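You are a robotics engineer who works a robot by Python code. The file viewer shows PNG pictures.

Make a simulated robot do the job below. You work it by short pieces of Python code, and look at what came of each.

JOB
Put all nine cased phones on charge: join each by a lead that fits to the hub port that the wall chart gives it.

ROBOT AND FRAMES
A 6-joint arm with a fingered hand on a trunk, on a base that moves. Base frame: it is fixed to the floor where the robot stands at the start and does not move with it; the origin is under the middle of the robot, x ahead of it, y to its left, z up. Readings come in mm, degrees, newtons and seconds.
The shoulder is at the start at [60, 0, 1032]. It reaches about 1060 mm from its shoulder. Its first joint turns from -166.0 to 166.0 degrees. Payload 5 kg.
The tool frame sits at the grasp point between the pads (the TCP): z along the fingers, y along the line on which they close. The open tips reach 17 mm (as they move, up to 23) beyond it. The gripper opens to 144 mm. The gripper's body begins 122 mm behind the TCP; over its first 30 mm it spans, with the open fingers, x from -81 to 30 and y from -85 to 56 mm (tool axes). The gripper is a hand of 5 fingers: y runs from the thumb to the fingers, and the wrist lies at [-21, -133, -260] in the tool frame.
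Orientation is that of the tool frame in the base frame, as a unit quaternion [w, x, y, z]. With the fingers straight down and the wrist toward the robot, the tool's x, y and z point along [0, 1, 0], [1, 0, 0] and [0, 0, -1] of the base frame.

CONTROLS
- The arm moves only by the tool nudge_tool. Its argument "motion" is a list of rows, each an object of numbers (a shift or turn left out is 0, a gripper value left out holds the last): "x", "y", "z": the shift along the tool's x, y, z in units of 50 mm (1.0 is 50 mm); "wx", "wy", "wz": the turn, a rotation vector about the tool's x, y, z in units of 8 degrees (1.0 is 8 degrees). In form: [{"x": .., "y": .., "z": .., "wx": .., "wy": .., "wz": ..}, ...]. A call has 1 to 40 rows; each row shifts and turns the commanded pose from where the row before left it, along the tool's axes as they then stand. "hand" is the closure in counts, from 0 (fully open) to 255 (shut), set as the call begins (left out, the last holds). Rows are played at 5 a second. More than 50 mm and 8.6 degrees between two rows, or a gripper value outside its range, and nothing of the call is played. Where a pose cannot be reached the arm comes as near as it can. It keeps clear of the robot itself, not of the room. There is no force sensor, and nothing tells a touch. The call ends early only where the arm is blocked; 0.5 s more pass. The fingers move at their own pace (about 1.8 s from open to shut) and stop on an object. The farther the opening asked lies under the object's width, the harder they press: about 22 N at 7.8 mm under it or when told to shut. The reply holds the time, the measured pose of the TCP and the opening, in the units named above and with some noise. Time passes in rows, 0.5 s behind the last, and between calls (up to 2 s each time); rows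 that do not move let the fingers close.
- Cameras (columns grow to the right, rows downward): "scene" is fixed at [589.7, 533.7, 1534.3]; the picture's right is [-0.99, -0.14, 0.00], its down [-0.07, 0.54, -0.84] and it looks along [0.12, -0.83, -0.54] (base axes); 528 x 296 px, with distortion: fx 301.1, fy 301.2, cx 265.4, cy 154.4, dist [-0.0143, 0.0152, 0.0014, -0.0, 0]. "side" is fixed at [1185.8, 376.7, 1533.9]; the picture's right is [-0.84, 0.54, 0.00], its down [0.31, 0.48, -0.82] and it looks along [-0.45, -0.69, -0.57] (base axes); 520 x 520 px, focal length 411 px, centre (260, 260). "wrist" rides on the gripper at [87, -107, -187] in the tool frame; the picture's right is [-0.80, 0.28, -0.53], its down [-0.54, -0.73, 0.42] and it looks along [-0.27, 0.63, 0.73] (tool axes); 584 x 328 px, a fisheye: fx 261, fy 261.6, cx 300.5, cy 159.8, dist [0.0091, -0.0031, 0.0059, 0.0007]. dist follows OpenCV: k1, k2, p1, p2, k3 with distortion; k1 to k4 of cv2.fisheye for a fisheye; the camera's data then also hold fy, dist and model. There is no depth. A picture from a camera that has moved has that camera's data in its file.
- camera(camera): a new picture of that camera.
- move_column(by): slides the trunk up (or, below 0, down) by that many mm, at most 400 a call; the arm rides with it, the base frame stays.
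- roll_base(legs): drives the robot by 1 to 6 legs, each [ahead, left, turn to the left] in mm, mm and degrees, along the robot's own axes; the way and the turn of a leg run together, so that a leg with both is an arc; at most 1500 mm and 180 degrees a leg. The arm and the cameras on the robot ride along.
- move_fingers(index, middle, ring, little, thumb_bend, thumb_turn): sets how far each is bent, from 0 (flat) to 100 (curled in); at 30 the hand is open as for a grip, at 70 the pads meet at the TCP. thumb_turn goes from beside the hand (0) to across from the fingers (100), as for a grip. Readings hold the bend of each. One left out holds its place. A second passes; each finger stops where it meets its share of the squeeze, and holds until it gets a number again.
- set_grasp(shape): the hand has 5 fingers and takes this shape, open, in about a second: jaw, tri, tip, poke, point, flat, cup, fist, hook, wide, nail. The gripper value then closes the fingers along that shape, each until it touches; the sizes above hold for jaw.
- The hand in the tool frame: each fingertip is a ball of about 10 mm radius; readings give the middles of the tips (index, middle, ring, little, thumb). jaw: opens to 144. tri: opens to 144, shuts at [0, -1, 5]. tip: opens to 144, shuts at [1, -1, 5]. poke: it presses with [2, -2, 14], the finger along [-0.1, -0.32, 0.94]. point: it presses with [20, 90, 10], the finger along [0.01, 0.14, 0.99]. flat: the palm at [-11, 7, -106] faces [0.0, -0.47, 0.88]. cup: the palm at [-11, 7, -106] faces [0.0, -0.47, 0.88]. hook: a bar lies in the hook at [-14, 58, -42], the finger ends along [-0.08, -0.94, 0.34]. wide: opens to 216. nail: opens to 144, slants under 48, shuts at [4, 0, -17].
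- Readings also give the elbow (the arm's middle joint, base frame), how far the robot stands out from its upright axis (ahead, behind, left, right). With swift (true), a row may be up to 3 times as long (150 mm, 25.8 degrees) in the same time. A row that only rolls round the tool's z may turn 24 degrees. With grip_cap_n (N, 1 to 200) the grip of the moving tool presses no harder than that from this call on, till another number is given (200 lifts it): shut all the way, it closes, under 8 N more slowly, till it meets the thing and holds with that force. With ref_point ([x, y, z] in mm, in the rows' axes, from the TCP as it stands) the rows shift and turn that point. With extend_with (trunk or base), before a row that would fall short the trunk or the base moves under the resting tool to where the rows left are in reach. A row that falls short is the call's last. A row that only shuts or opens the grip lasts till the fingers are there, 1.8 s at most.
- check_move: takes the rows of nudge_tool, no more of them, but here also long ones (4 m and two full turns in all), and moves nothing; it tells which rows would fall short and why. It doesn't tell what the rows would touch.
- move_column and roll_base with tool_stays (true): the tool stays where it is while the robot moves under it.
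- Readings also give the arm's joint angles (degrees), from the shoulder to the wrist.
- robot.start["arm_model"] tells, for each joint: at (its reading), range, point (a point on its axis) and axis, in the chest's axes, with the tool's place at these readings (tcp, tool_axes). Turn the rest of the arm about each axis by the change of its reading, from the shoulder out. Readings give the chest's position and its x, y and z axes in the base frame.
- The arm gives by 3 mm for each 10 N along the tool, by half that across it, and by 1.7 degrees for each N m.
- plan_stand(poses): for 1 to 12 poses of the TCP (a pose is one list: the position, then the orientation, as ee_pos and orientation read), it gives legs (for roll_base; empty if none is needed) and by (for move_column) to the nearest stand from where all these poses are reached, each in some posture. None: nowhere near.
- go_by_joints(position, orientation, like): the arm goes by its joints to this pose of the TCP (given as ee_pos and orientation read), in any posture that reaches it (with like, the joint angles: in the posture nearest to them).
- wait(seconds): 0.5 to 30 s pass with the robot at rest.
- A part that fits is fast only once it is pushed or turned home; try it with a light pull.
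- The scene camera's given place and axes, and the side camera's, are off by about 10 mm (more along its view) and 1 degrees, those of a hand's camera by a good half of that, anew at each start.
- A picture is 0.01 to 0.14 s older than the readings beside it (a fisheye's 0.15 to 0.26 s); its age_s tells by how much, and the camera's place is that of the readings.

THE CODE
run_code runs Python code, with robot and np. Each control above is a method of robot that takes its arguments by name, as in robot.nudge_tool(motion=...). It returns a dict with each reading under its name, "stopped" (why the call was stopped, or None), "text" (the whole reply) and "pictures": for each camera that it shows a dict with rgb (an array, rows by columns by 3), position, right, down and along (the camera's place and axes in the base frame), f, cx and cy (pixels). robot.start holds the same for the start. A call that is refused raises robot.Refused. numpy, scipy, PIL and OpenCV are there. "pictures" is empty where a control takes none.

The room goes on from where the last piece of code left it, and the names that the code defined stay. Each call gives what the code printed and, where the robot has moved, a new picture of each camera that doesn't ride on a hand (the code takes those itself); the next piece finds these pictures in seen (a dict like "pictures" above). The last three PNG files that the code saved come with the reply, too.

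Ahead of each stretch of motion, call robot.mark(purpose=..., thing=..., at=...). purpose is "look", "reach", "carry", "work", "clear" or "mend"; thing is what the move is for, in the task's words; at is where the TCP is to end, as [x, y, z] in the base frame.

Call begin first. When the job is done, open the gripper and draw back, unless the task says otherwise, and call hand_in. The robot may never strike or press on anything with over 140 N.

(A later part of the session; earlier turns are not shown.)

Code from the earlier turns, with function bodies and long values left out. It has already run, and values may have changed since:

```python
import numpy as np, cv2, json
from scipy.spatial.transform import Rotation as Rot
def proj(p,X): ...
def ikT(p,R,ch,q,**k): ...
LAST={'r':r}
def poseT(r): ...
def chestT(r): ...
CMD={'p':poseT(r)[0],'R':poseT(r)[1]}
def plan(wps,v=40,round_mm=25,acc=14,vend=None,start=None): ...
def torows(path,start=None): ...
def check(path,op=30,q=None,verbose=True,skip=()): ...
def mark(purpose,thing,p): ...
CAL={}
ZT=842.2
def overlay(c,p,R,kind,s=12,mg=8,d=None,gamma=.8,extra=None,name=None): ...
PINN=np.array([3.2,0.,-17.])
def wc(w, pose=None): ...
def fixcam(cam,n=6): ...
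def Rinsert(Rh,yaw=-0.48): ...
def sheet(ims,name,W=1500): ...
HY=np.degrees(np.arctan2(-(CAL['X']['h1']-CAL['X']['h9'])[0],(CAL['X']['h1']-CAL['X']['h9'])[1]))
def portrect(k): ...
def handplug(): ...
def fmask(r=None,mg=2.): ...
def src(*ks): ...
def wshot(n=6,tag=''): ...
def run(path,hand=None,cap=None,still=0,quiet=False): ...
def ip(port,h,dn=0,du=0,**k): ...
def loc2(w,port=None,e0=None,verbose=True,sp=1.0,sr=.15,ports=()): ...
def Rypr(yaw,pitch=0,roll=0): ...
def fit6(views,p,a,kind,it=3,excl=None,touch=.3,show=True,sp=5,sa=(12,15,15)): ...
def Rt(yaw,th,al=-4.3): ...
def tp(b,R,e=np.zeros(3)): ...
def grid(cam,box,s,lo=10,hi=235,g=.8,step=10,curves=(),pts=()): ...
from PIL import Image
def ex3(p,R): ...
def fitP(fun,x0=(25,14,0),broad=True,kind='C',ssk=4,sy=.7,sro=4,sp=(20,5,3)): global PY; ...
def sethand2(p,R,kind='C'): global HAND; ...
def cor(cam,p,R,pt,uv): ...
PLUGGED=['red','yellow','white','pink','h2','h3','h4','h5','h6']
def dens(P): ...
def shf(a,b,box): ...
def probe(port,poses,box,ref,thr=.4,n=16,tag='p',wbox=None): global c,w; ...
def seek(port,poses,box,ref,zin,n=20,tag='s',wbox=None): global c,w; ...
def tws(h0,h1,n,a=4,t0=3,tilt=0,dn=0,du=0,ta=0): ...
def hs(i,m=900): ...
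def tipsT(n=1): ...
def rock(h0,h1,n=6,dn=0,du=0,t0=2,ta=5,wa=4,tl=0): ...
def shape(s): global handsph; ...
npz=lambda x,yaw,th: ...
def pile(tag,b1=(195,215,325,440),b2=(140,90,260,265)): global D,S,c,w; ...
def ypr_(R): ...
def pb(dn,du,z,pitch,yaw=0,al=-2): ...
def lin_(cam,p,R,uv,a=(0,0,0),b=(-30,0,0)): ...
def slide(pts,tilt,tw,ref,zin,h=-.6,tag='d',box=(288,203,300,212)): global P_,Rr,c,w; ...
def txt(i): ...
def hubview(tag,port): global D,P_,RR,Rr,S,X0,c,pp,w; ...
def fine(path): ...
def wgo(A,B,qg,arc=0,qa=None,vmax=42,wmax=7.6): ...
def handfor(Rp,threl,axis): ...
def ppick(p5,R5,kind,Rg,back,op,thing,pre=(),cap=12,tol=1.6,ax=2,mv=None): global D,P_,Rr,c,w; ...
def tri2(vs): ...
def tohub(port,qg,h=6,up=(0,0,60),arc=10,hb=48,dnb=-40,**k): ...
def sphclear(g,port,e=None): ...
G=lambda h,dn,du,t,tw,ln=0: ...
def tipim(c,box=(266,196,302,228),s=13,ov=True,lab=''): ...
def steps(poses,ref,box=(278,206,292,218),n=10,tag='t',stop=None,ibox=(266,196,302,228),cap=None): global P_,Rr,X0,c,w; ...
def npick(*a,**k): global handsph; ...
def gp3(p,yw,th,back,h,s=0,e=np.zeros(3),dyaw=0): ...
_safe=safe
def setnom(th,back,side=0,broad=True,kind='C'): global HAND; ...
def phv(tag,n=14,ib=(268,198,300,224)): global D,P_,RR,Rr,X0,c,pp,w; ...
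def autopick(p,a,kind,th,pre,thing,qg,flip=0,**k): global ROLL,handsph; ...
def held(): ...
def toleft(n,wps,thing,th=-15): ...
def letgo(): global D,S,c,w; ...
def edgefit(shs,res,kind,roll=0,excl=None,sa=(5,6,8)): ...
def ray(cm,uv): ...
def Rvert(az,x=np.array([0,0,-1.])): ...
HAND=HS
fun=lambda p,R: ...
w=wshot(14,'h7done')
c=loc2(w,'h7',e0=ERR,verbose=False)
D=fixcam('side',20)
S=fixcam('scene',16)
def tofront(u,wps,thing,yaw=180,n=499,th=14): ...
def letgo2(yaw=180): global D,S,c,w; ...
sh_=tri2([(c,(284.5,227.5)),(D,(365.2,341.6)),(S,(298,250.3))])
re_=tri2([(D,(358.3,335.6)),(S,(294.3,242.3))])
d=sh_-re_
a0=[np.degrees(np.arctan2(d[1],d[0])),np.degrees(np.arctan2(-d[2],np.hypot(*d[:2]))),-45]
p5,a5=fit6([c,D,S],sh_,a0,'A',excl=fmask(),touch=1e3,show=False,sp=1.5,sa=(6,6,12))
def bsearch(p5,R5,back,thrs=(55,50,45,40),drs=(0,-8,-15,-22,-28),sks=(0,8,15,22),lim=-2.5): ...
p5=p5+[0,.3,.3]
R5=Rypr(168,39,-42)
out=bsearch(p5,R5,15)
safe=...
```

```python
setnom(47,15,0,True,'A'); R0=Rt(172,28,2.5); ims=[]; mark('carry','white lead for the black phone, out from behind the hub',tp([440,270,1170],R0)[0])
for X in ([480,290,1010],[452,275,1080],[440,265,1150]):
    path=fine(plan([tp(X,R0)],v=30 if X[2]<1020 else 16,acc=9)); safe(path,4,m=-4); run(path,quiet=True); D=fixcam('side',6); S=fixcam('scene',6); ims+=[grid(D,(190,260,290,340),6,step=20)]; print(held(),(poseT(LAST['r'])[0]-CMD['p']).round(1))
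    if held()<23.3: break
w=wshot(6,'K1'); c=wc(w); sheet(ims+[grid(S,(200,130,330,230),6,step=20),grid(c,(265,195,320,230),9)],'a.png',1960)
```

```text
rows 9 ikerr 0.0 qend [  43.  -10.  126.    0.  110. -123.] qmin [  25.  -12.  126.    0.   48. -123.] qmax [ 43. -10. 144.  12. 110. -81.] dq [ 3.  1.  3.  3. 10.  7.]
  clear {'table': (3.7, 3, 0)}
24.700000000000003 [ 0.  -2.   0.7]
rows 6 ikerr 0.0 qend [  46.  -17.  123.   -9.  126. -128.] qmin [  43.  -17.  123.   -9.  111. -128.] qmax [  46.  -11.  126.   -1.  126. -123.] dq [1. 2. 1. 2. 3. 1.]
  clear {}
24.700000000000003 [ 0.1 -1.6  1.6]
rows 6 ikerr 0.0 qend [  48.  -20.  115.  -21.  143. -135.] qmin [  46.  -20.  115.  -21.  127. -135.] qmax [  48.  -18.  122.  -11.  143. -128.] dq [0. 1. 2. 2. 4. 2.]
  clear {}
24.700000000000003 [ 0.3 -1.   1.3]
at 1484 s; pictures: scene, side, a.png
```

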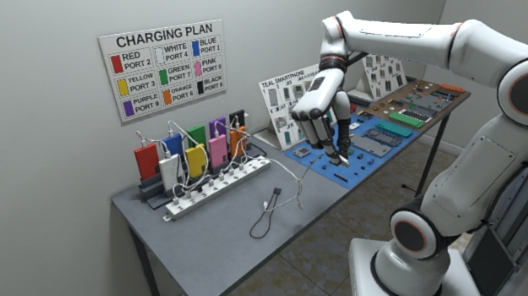

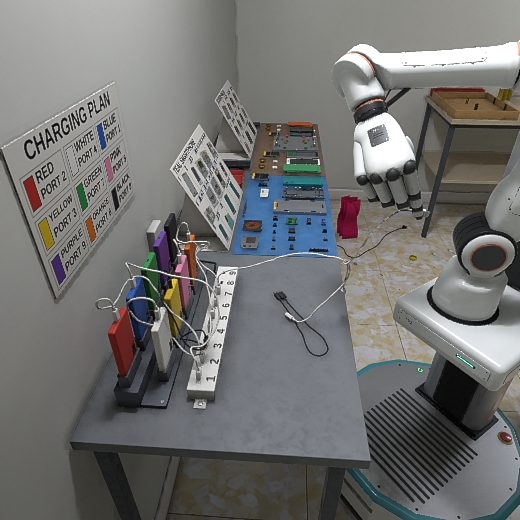

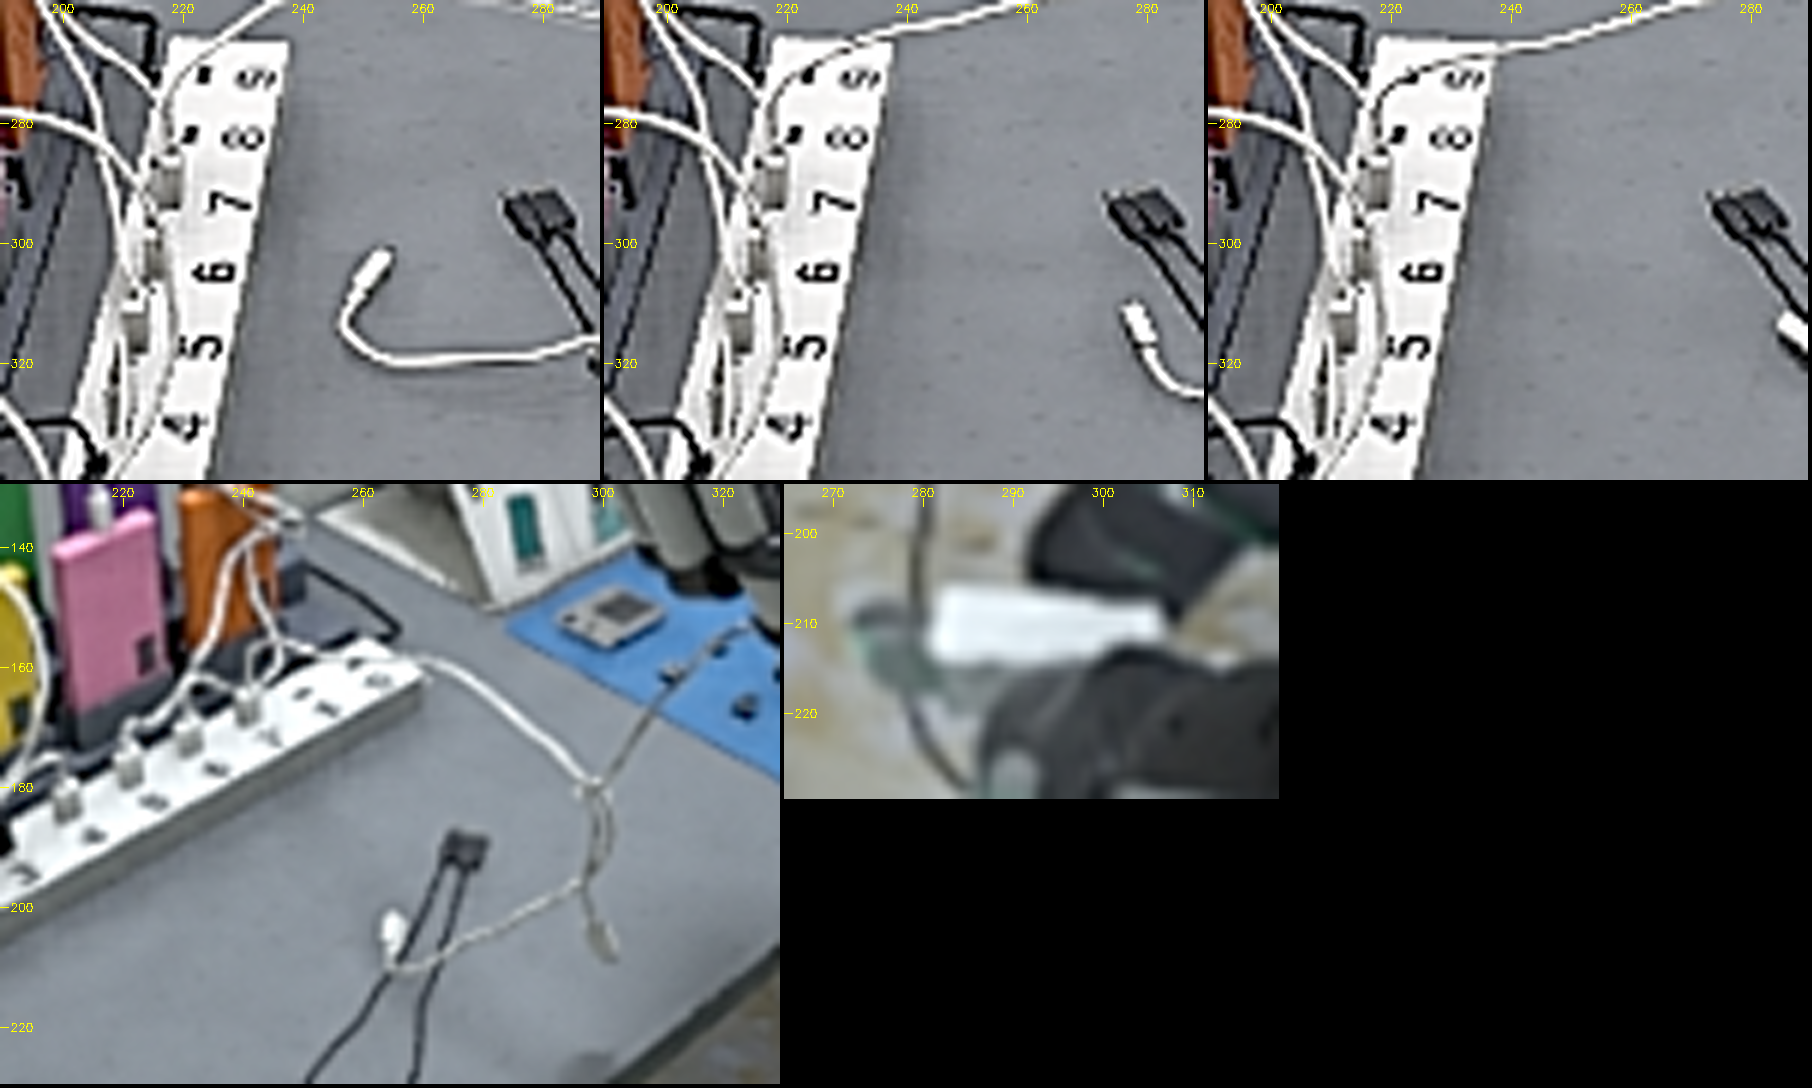

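```python
port='h8'; ERR=np.array([.7,-2.4,.3]); ch=chestT(LAST['r'])
qh,e_,_=ikT(*ip('h8',40,dn=-30,tilt=10),ch,np.array([20,25,100,-90,60,50.])); print(qh.round(0))
R1=Rt(165,28,2.5); A2=tp([520,150,985],R1); path=plan([tp([445,165,1105],R1),tp([448,140,1020],R1),A2],v=26,acc=9,vend=12,round_mm=35); q2=check(path,2)[2][-1]
B0=ip('h8',75,dn=-85,du=15,tilt=10)
path=fine(path+wgo(A2,B0,qh,arc=10,qa=q2,vmax=30)+plan([ip('h8',40,dn=-32,du=-6,tilt=10),ip('h8',20,dn=-6,du=0,tilt=10)],start=B0,v=18,acc=10,vend=4,round_mm=15)); safe(path,2,m=2,skip=()); print(robot.check_move(motion=torows(path[:40]))['text'][:80])
for k in ('h7','h6','h5'): print(k,[sphclear(ip('h8',h,tilt=t),k) for h,t in ((2,10),(-9,0))])
mark('carry','hub plug of the black phone\'s lead to port 8',ip('h8',3)[0]); run(path,still=1,quiet=True)
im=phv('K2',ib=(262,196,312,228)); S=fixcam('scene',10); sheet(im[:2]+[grid(c,(190,150,350,270),5,g=.7,step=20,curves=[portrect('h8')]),grid(S,(230,140,350,240),5,step=20),grid(D,(200,240,380,360),4,step=20)],'a.png',1960)
```

```text
[ 24.  10. 116. -83.  44.  47.]
rows 12 ikerr 0.0 qend [  64.    2.  117.  -10.  115. -138.] qmin [  50.  -20.  116.  -27.  115. -149.] qmax [  69.    2.  123.  -10.  144. -137.] dq [5. 4. 2. 3. 5. 4.]
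  clear {}
rows 46 ikerr 0.0 qend [ 25.  15. 113. -85.  43.  50.] qmin [  19.  -20.  108.  -85.   43. -149.] qmax [ 69.  15. 123. -10. 144.  50.] dq [ 5.  4.  2.  4.  5. 10.]
  clear {'table': (61.4, 11, 45), 'hub': (31.4, 11, 45), 'front': (15.6, 54, 45), 'back': (69.7, 54, 45), 'rack': (45.5, 0, 45), 'plate': (59.0, 0, 45)}
every row is in reach
fingertips at the last pose, as now bent (base frame): [[7
h7 [(np.float64(22.6), 14, np.float64(20.6), 14), (np.float64(11.4), 14, np.float64(15.3), 14)]
h6 [(np.float64(57.4), 15, np.float64(50.7), 17), (np.float64(40.2), 17, np.float64(35.4), 18)]
h5 [(np.float64(89.6), 17, np.float64(82.0), 55), (np.float64(66.5), 55, np.float64(49.8), 55)]
K2 tip [-5.5  0.3 20.1] err [ 1.3 -1.8  0.4] [1.7, 9.4, 6.0] [0.6, -15.3, 3.7]
at 1495 s; pictures: scene, side, a.png
```

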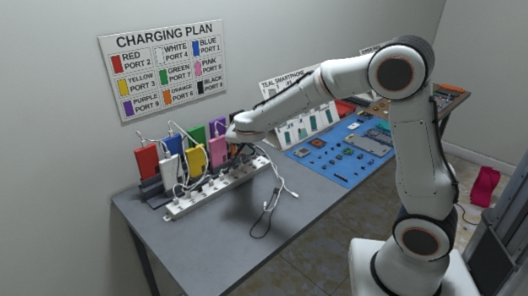

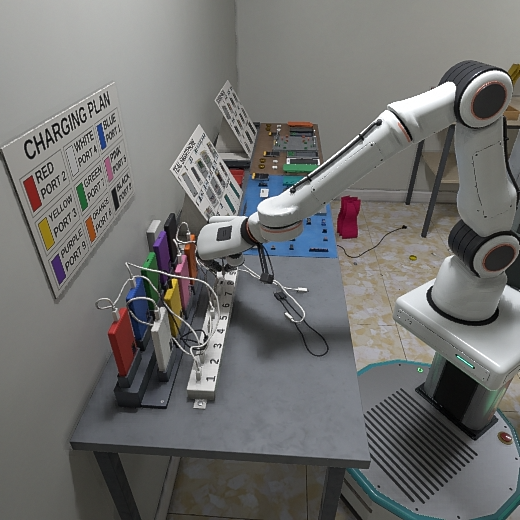

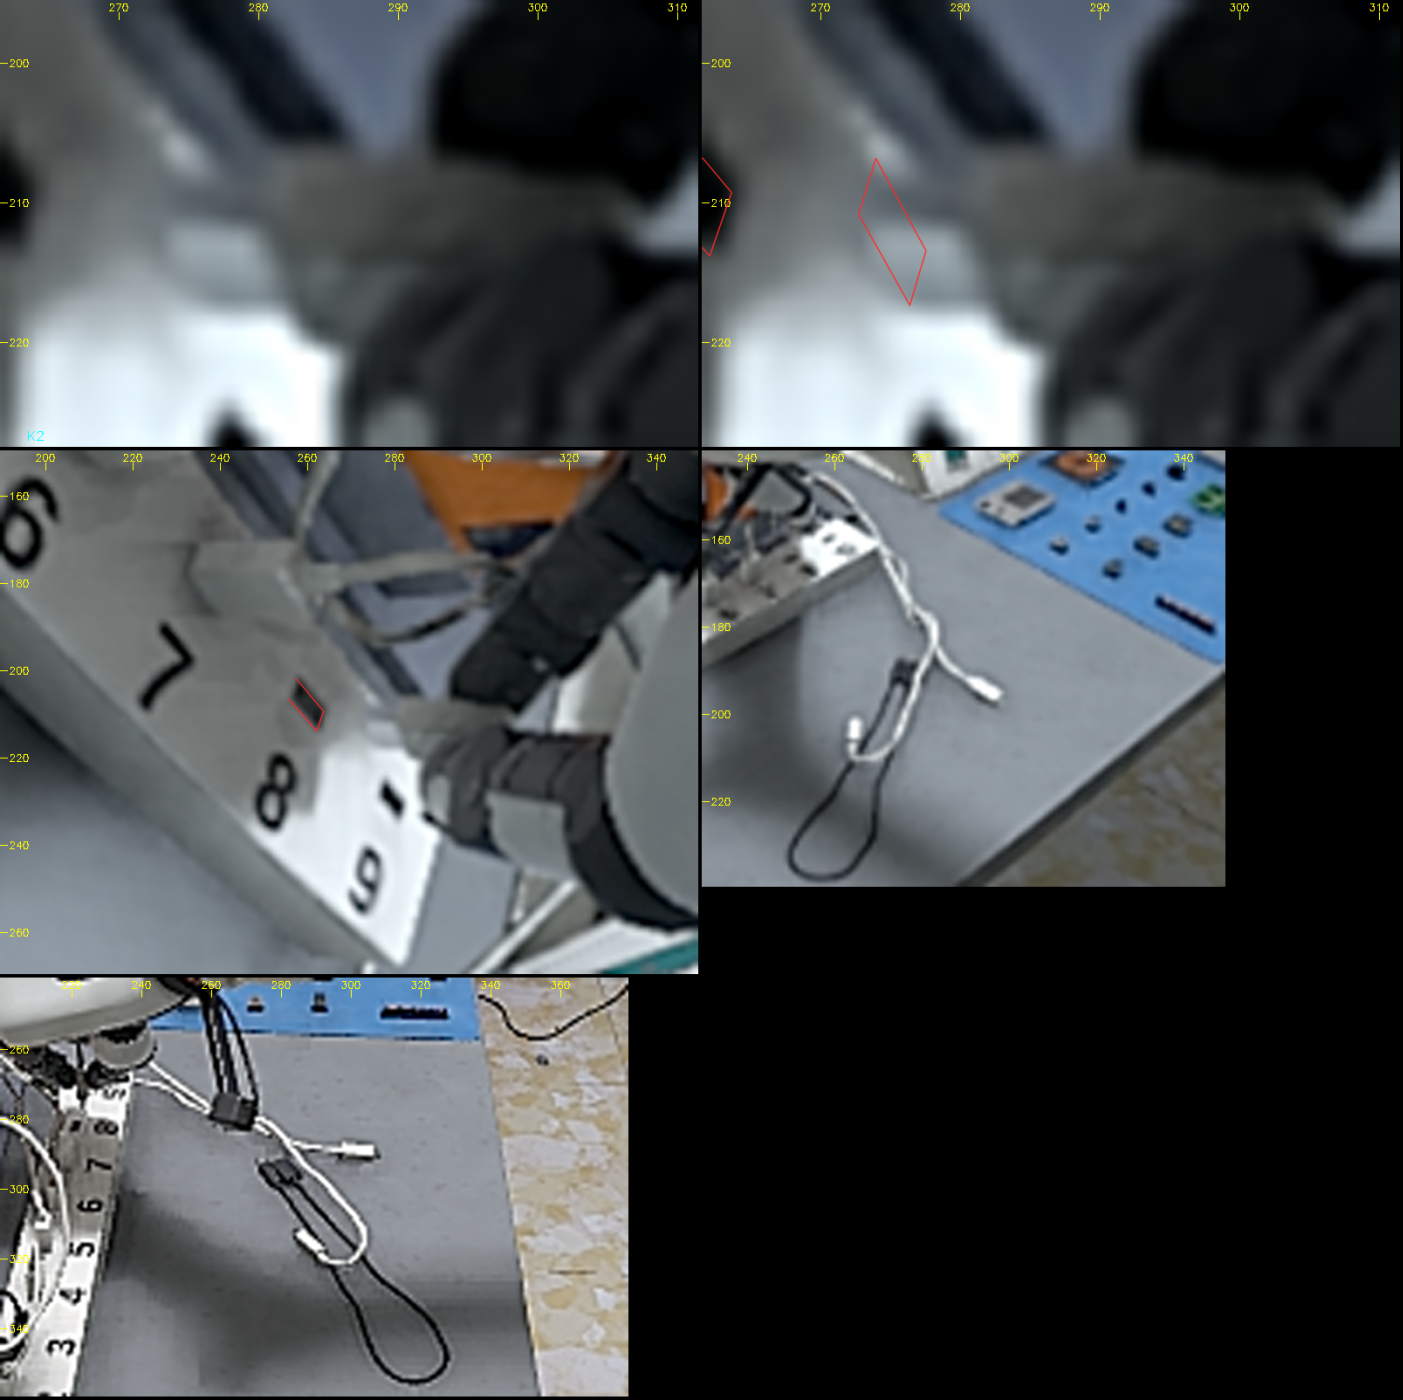

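```python
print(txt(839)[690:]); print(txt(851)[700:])
mark('carry','hub plug of the black phone\'s lead to port 8',ip('h8',4.5,du=1.5,tilt=10)[0])
run(plan([ip('h8',12,dn=-2,du=1.5,tilt=10),ip('h8',4.5,du=1.5,tilt=10)],v=10,acc=8,vend=2),quiet=True,still=1)
r_=phv('K3')
```

```text
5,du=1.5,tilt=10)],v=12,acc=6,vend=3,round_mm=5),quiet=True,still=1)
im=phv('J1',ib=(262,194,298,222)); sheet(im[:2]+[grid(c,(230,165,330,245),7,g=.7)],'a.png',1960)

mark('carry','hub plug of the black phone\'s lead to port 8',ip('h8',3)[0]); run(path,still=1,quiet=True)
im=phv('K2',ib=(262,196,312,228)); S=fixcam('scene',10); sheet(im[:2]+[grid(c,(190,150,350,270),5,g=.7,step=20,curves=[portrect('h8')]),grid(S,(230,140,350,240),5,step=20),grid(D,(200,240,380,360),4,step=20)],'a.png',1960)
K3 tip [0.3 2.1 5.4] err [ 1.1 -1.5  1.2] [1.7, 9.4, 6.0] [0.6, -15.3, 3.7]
at 1496 s; pictures: scene, side
```

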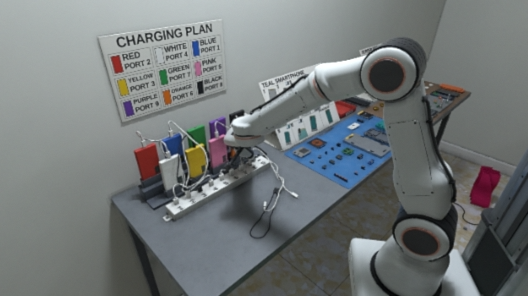

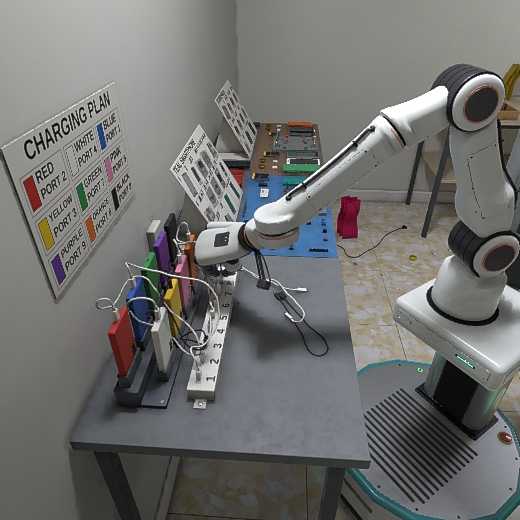

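```python
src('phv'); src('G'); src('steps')
sheet(r_[:2]+[grid(c,(230,165,330,245),7,g=.7)],'a.png',1960)
```

```text
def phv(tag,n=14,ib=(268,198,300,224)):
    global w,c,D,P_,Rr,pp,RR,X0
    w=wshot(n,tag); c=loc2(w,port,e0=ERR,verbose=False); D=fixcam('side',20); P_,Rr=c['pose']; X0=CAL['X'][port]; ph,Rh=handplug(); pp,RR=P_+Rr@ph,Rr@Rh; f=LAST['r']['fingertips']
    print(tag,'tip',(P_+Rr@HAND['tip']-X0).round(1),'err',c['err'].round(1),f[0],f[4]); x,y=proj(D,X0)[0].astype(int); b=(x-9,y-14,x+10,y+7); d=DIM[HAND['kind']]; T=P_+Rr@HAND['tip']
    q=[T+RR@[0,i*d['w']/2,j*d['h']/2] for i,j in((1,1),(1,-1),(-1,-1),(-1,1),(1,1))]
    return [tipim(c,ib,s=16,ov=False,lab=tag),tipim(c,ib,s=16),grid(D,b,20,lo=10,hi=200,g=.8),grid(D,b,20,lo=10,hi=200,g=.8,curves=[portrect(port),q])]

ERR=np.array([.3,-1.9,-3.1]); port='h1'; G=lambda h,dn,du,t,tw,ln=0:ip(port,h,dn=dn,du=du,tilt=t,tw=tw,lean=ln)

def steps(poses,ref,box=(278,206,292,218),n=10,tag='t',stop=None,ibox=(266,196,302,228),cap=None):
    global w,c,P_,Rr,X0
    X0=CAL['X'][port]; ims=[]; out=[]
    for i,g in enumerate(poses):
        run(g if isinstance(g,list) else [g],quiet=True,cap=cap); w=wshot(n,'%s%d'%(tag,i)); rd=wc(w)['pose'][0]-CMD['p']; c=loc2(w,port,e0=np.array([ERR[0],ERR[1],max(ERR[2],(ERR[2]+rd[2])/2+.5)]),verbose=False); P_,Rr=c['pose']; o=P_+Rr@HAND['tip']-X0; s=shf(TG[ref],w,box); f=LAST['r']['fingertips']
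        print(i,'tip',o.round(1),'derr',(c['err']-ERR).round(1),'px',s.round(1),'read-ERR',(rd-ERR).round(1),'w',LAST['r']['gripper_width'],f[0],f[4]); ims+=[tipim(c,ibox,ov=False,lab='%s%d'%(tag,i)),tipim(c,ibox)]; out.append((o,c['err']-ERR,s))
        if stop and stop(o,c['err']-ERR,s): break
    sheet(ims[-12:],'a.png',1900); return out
at 1496 s; pictures: a.png
```

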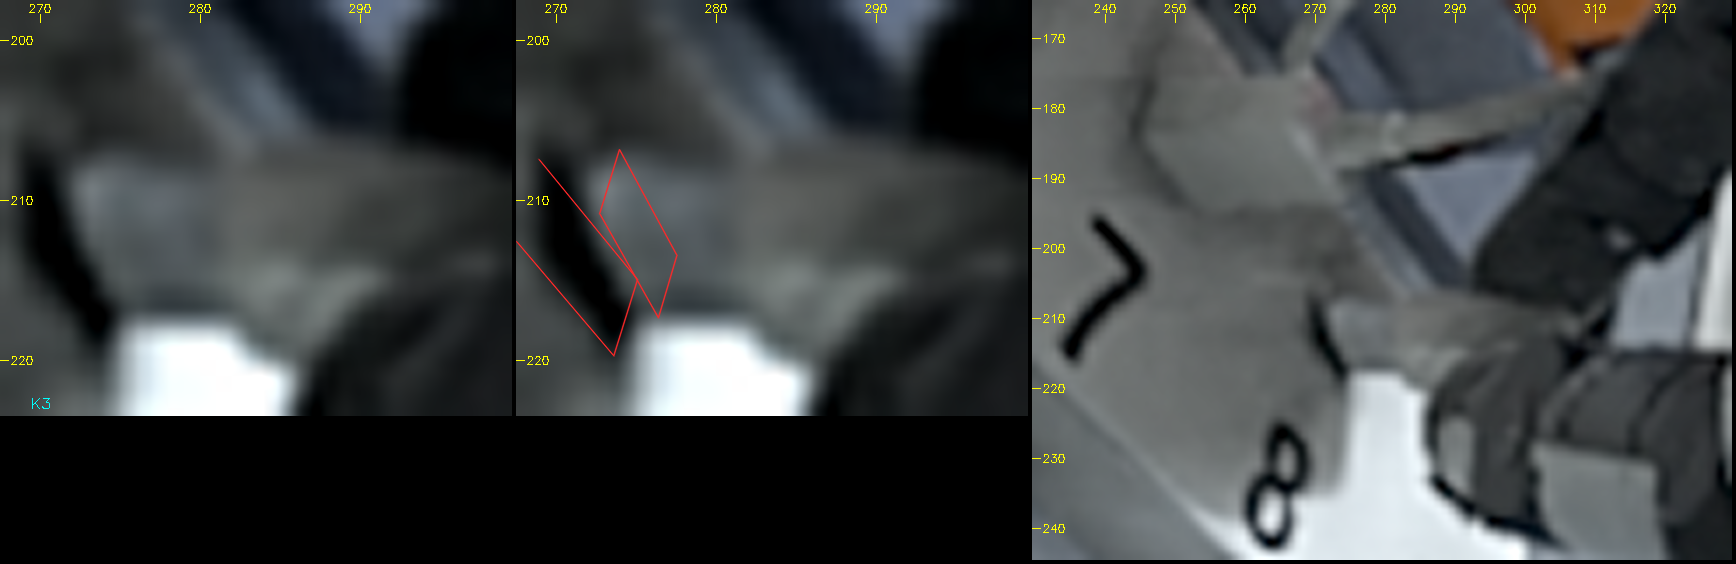

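```python
fun=lambda p,R:np.r_[cor(c,p,R,(9,-5.8,-2.1),(273,207))/.5,cor(c,p,R,(9,-5.8,2.1),(272.2,210.6))/.5,cor(c,p,R,(9,5.8,2.1),(275.2,217))/.6,lin_(c,p,R,(285,206),(0,-7.3,-3.7),(-23,-7.3,-3.7))/.4,lin_(c,p,R,(299,207),(0,-7.3,-3.7),(-23,-7.3,-3.7))/.4,lin_(c,p,R,(286,213.2),(0,-7.6,3.5),(-23,-7.6,3.5))/.6]
old=HAND['tip'].copy()
pp,RR=fitP(fun,x0=(47,15,0),broad=True,kind='A',ssk=2,sy=.5,sro=3,sp=(5,3,3)); sethand2(pp,RR,'A'); print(old.round(1),HAND['tip'].round(1)); Image.fromarray(overlay(c,pp,RR,'A',s=12,mg=5)).save('b.png')
ERR=np.array([1.0,-1.8,.8]); G=lambda h,dn,du,t,tw,ln=0:ip(port,h,dn=dn,du=du,tilt=t,tw=tw,lean=ln)
mark('work','hub plug of the black phone\'s lead into port 8',G(-9,0,0,0,0)[0])
out=steps([[G(3.5,0,1.6,10,0),G(2.6,0,1.6,10,0),G(1.2,0,1.6,10,0)],[G(.4,0,1.6,10,1.5),G(-.4,0,1.6,10,0)],[G(-.9,0,.6,10,-1.5),G(-1.3,0,-.6,10,0)],[G(-1.7,0,-.7,5,1.5),G(-2.4,0,-.4,1,0)]],'K3',box=(280,203,298,219),tag='j',ibox=(262,198,298,226),stop=lambda o,d,s:np.hypot(*s)>1.6)
```

```text
th,back,side,skew,roll,dy [44.5 16.2  1.6  0.7 -2.  -0.1] sd [2.5 0.6 1.  1.6 2.8 0.5] res [ 0.4  0.2 -0.3  0.4 -0.2  0.2  0.3 -0.1  1.2]
[17.3 -5.  22.9] [18.  -5.2 23.5]
0 tip [-0.1  1.3  2. ] derr [ 0.  -0.1  0.8] px [-0.  0.] read-ERR [-0.5  1.5 -1.9] w 0.9 [1.7, 9.4, 6.0] [0.6, -15.3, 3.7]
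1 tip [-0.6  1.   0.9] derr [-0.4 -0.2  1.3] px [ 0.5 -0.1] read-ERR [-0.5  0.1 -1.3] w 0.9 [1.7, 9.4, 6.0] [0.6, -15.3, 3.7]
2 tip [-0.  -0.2  0. ] derr [0.  0.5 1.3] px [ 1.  -0.7] read-ERR [-1.3  1.2  0.3] w 0.9 [1.7, 9.4, 6.0] [0.6, -15.3, 3.7]
3 tip [-1.1 -0.6  0.5] derr [-1.2 -0.2  2.9] px [ 0.3 -0. ] read-ERR [-0.7  1.   0.8] w 0.9 [1.7, 9.4, 6.0] [0.6, -15.3, 3.7]
at 1499 s; pictures: scene, side, b.png, a.png
```

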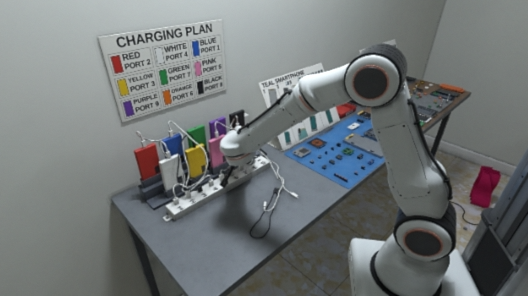

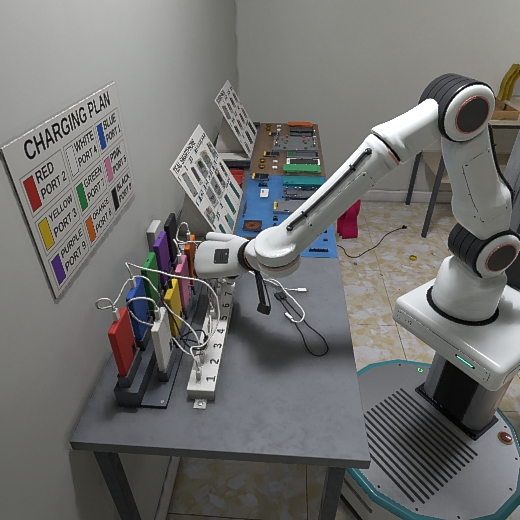

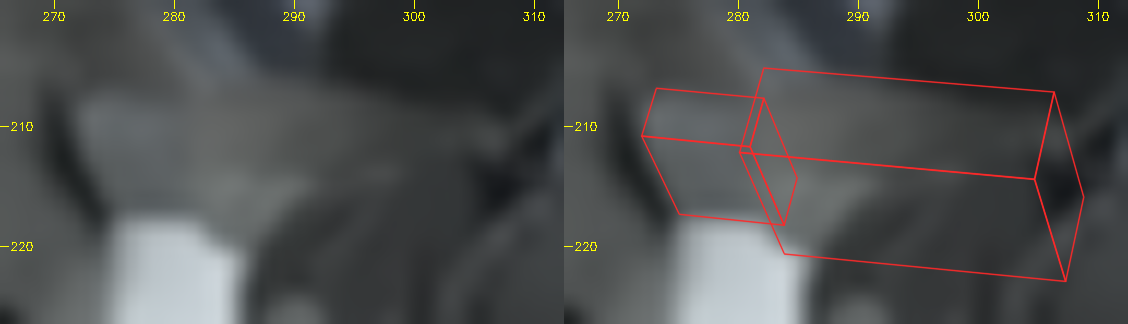

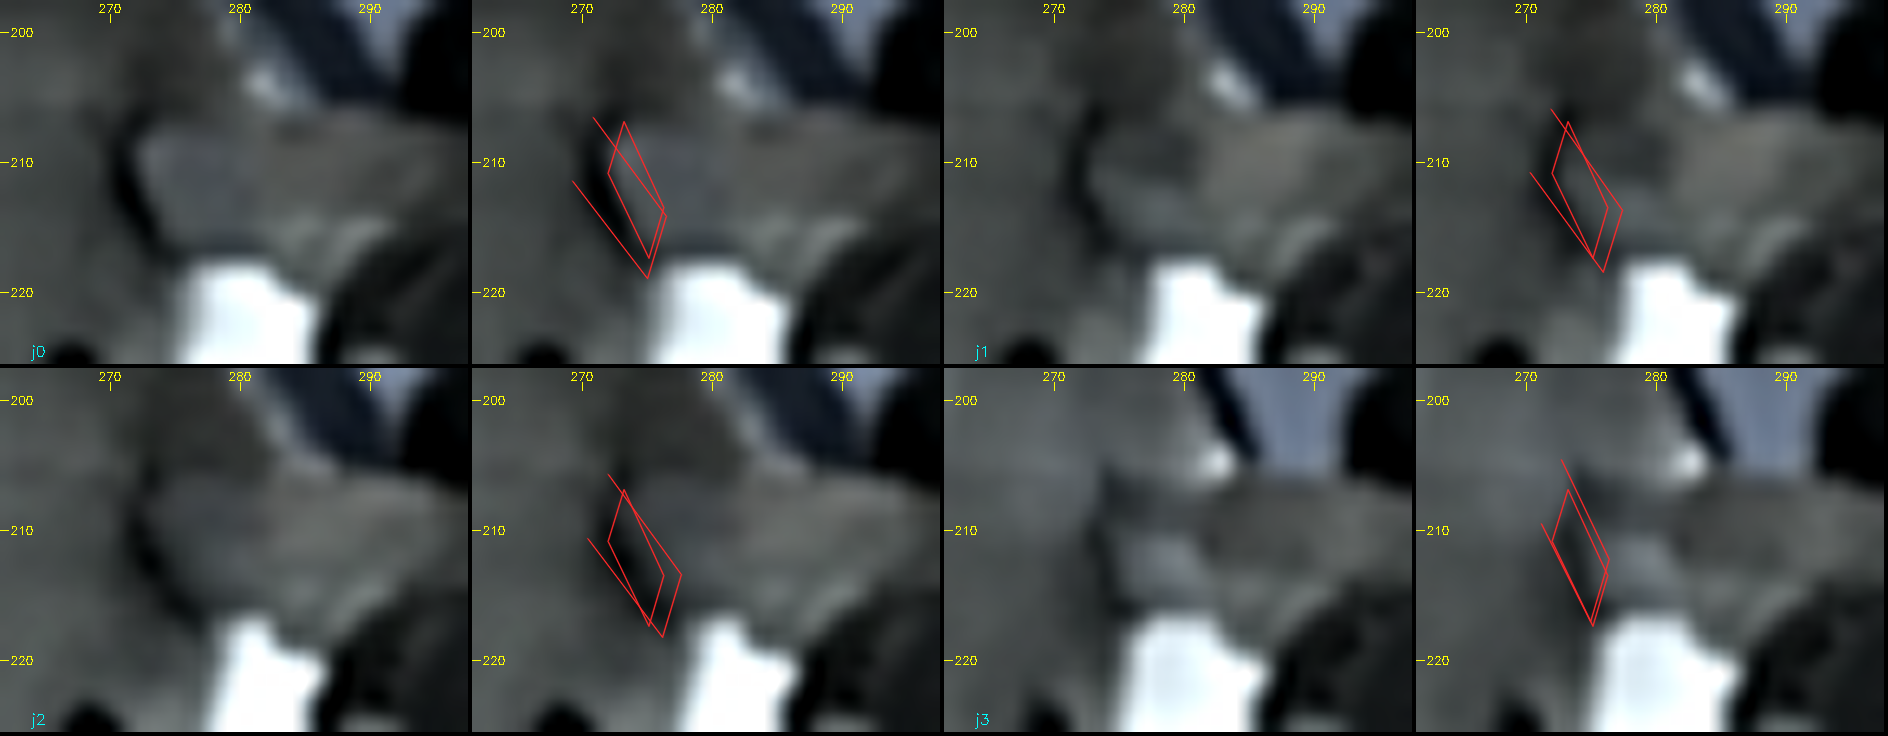

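```python
out=steps([rock(-2.4,-5.5,6,-.1,0,t0=0,ta=3,wa=4),rock(-5.5,-8.5,6,-.1,0,t0=0,ta=3,wa=4)],'K3',box=(296,204,310,216),tag='k',cap=16,ibox=(262,196,312,226),stop=lambda o,d,s:s[0]>3.5)
```

```text
0 tip [ 0.3  0.4 -3.8] derr [0.2 0.5 1.7] px [-0.3 -0.6] read-ERR [-0.2  1.8  2. ] w 1.2 [3.5, 8.8, 6.3] [-1.1, -13.6, 4.3]
1 tip [ 0.   0.7 -6.5] derr [0.1 0.9 2. ] px [ 0.3 -0.8] read-ERR [0.8 1.3 3. ] w 1.3 [3.5, 8.8, 6.3] [-2.6, -13.7, 3.6]
at 1502 s; pictures: scene, side, a.png
```

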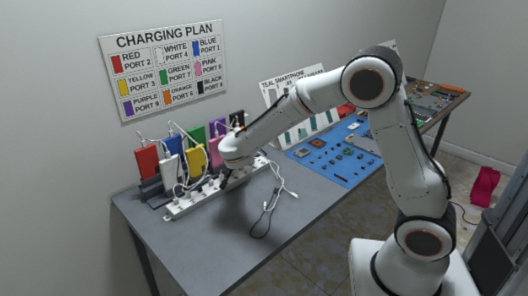

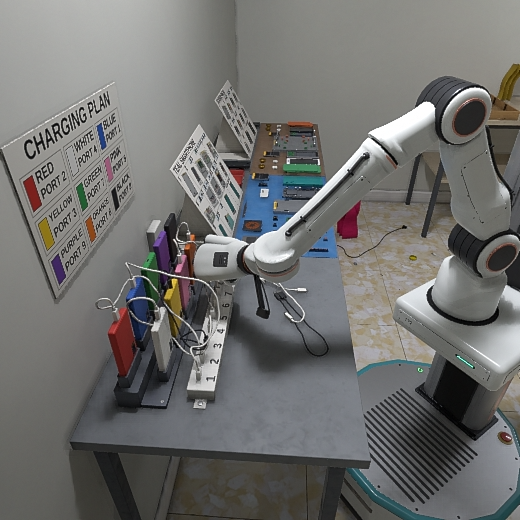

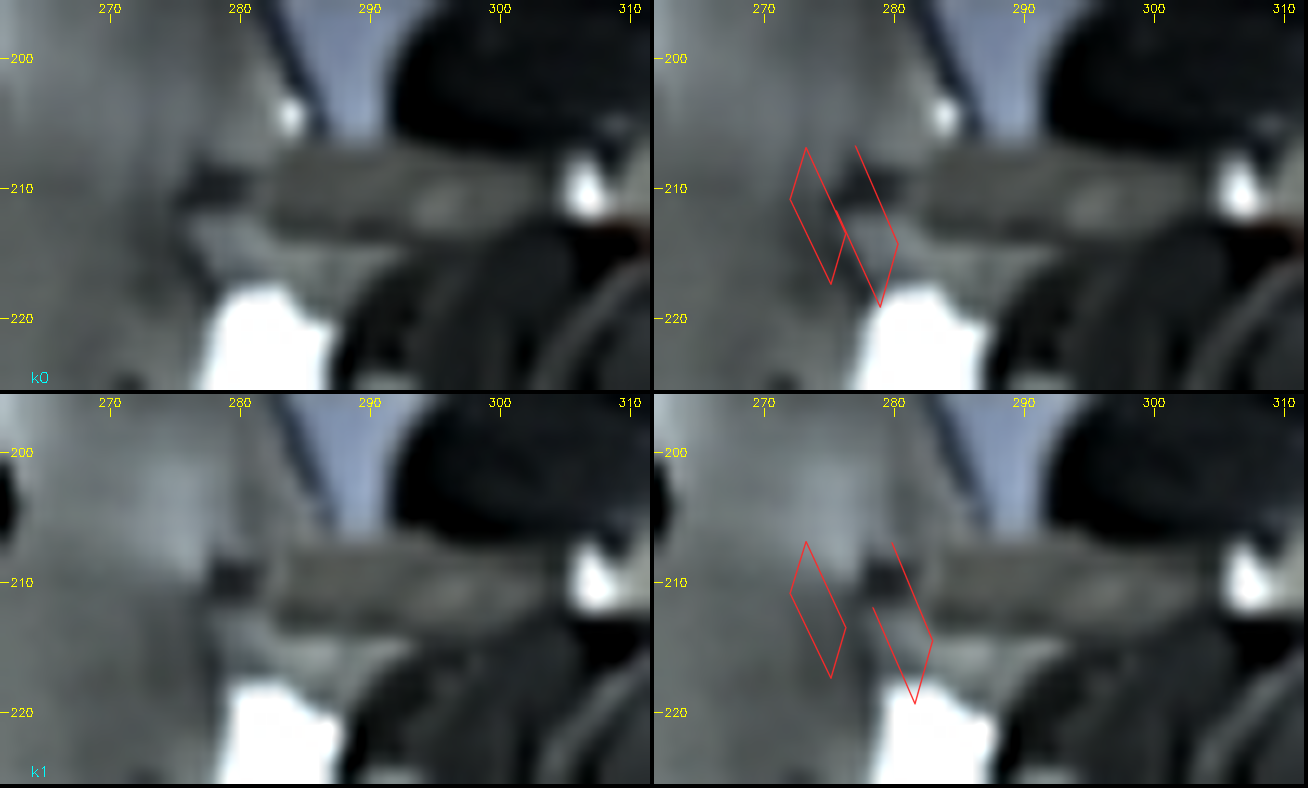

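```python
out=steps([rock(-8.5,-12.5,6,-.1,-.3,t0=0,ta=3,wa=4),rock(-12.5,-15.5,6,-.1,-.3,t0=0,ta=2.5,wa=3),rock(-15.5,-17,3,-.1,-.3,t0=0,ta=1.5,wa=2)],'K3',box=(296,204,310,216),tag='l',ibox=(266,196,312,226))
```

```text
0 tip [  0.3   0.9 -11. ] derr [0.3 1.2 1.5] px [-3.4 -0.8] read-ERR [0.1 2.5 4.3] w 1.5 [3.5, 9.5, 6.7] [-3.6, -14.9, 3.1]
1 tip [ -0.3   0.5 -13.9] derr [-0.3  0.9  1.6] px [-3.3 -0.8] read-ERR [1.5 2.  3.9] w 1.5 [3.5, 9.5, 6.7] [-2.8, -13.1, 2.8]
2 tip [ -1.6   0.7 -13. ] derr [-1.6  1.3  4. ] px [-3.3 -1.1] read-ERR [0.4 2.4 4.7] w 1.5 [3.5, 9.5, 6.7] [-2.8, -13.1, 2.8]
at 1506 s; pictures: scene, side, a.png
```

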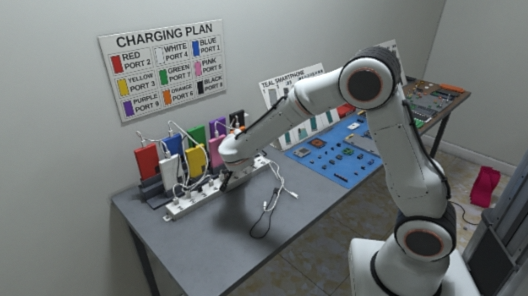

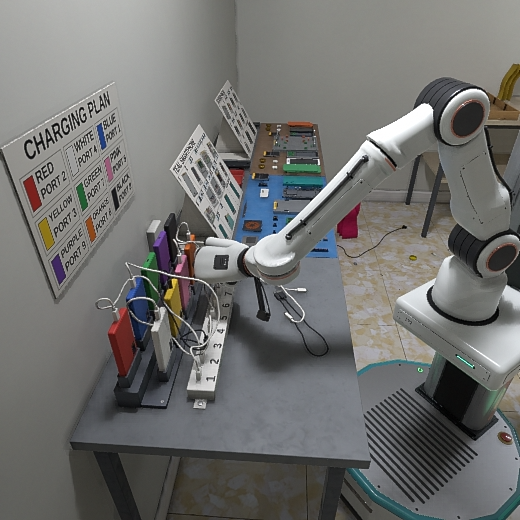

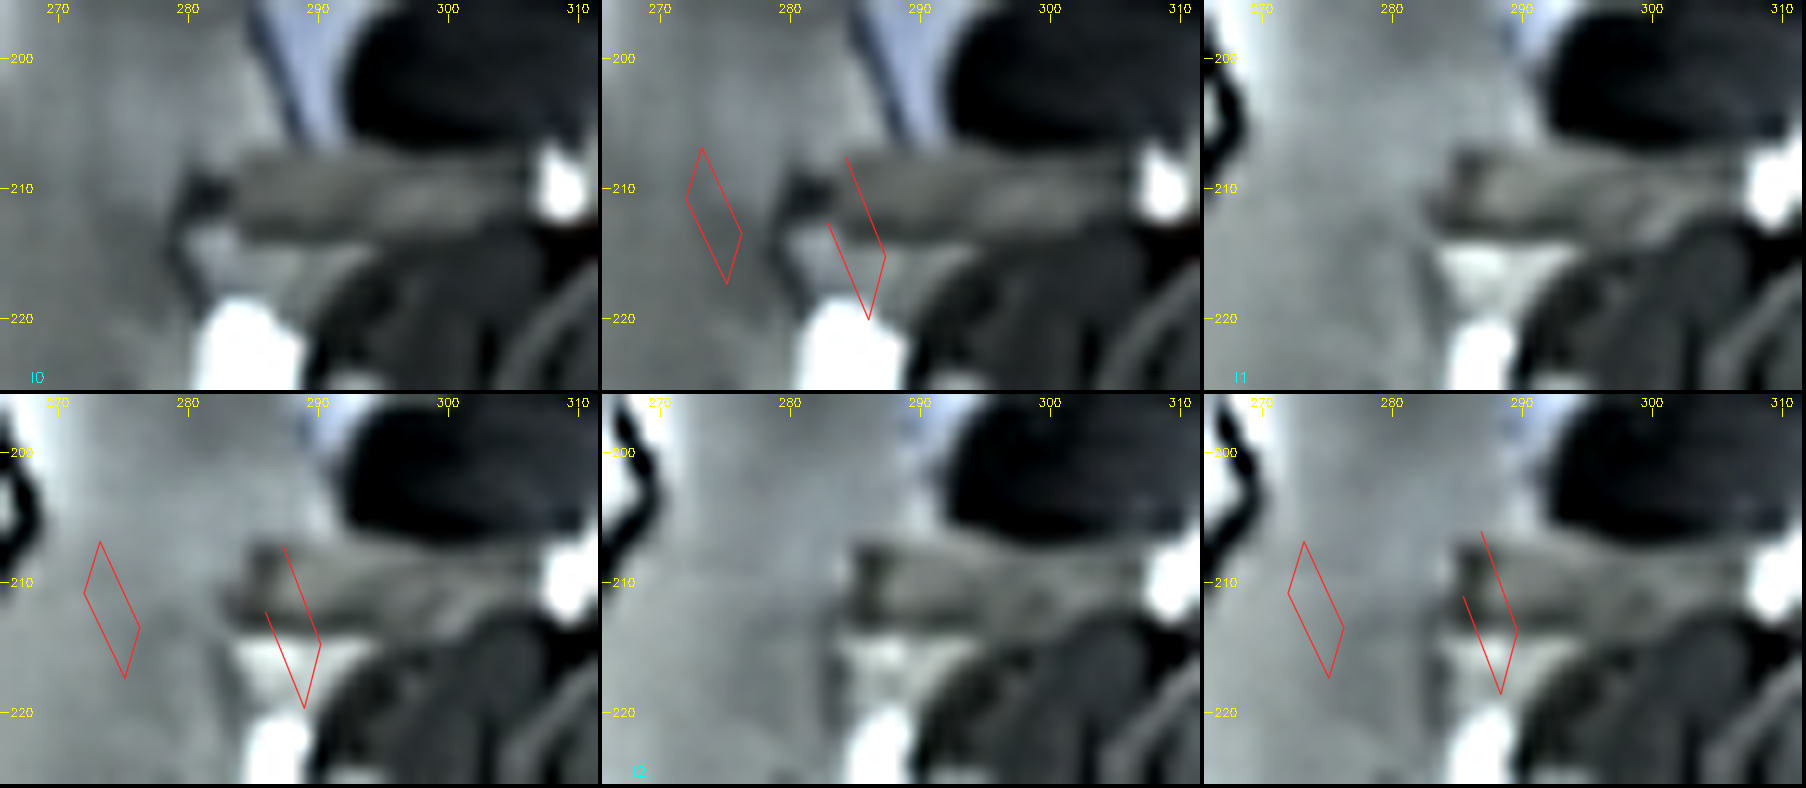

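```python
out=steps([[G(-13,-.1,-.3,0,0),G(-10.5,-.1,-.3,0,0),G(-8.8,-.1,-.3,0,0)]],'K3',box=(296,204,310,216),tag='m',ibox=(266,196,312,226),cap=12)
run([G(-10,-.1,-.3,0,0)],hand=220,still=2,quiet=True); p0,R0=CMD['p'].copy(),CMD['R'].copy()
path=plan([(p0+[0,8,22],R0),(p0+[-4,30,70],R0),(p0+[-75,45,95],R0)],v=22,acc=8,round_mm=14); safe(path,20,m=-1); mark('clear','hub plug in port 8',path[-1][0]); run(path,quiet=True,still=1); PLUGGED.append('h8')
w=wshot(14,'h8done'); c=loc2(w,'h8',e0=ERR,verbose=False); D=fixcam('side',20); S=fixcam('scene',16); Rv_=Rinsert(np.eye(3),HY)
sheet([overlay(c,CAL['X'][k],Rv_,'A',s=9,mg=4,gamma=.8) for k in ('h8','h7','h6','h5')]+[grid(c,(130,120,330,260),4,step=20),grid(D,(240,260,340,360),8,step=10),grid(S,(240,150,320,230),9,step=10)],'b.png',1960)
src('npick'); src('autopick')
```

```text
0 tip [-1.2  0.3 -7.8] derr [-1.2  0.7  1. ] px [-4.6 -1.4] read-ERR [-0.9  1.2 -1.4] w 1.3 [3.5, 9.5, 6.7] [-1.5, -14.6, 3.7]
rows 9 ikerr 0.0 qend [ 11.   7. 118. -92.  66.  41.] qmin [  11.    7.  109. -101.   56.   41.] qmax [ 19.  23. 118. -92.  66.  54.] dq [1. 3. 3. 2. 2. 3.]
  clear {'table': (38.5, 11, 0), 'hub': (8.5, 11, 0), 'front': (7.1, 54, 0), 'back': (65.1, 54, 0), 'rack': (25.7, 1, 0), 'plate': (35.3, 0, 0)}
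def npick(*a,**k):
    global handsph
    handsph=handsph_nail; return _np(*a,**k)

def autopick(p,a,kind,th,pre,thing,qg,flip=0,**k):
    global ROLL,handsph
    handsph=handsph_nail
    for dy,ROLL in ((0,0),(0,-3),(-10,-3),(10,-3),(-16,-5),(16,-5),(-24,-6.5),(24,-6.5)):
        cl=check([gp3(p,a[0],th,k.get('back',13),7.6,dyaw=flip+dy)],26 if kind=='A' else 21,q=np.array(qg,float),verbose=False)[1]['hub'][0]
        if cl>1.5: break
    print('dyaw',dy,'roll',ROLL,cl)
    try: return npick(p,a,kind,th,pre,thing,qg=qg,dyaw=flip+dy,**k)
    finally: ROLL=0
at 1511 s; pictures: scene, side, a.png, b.png
```

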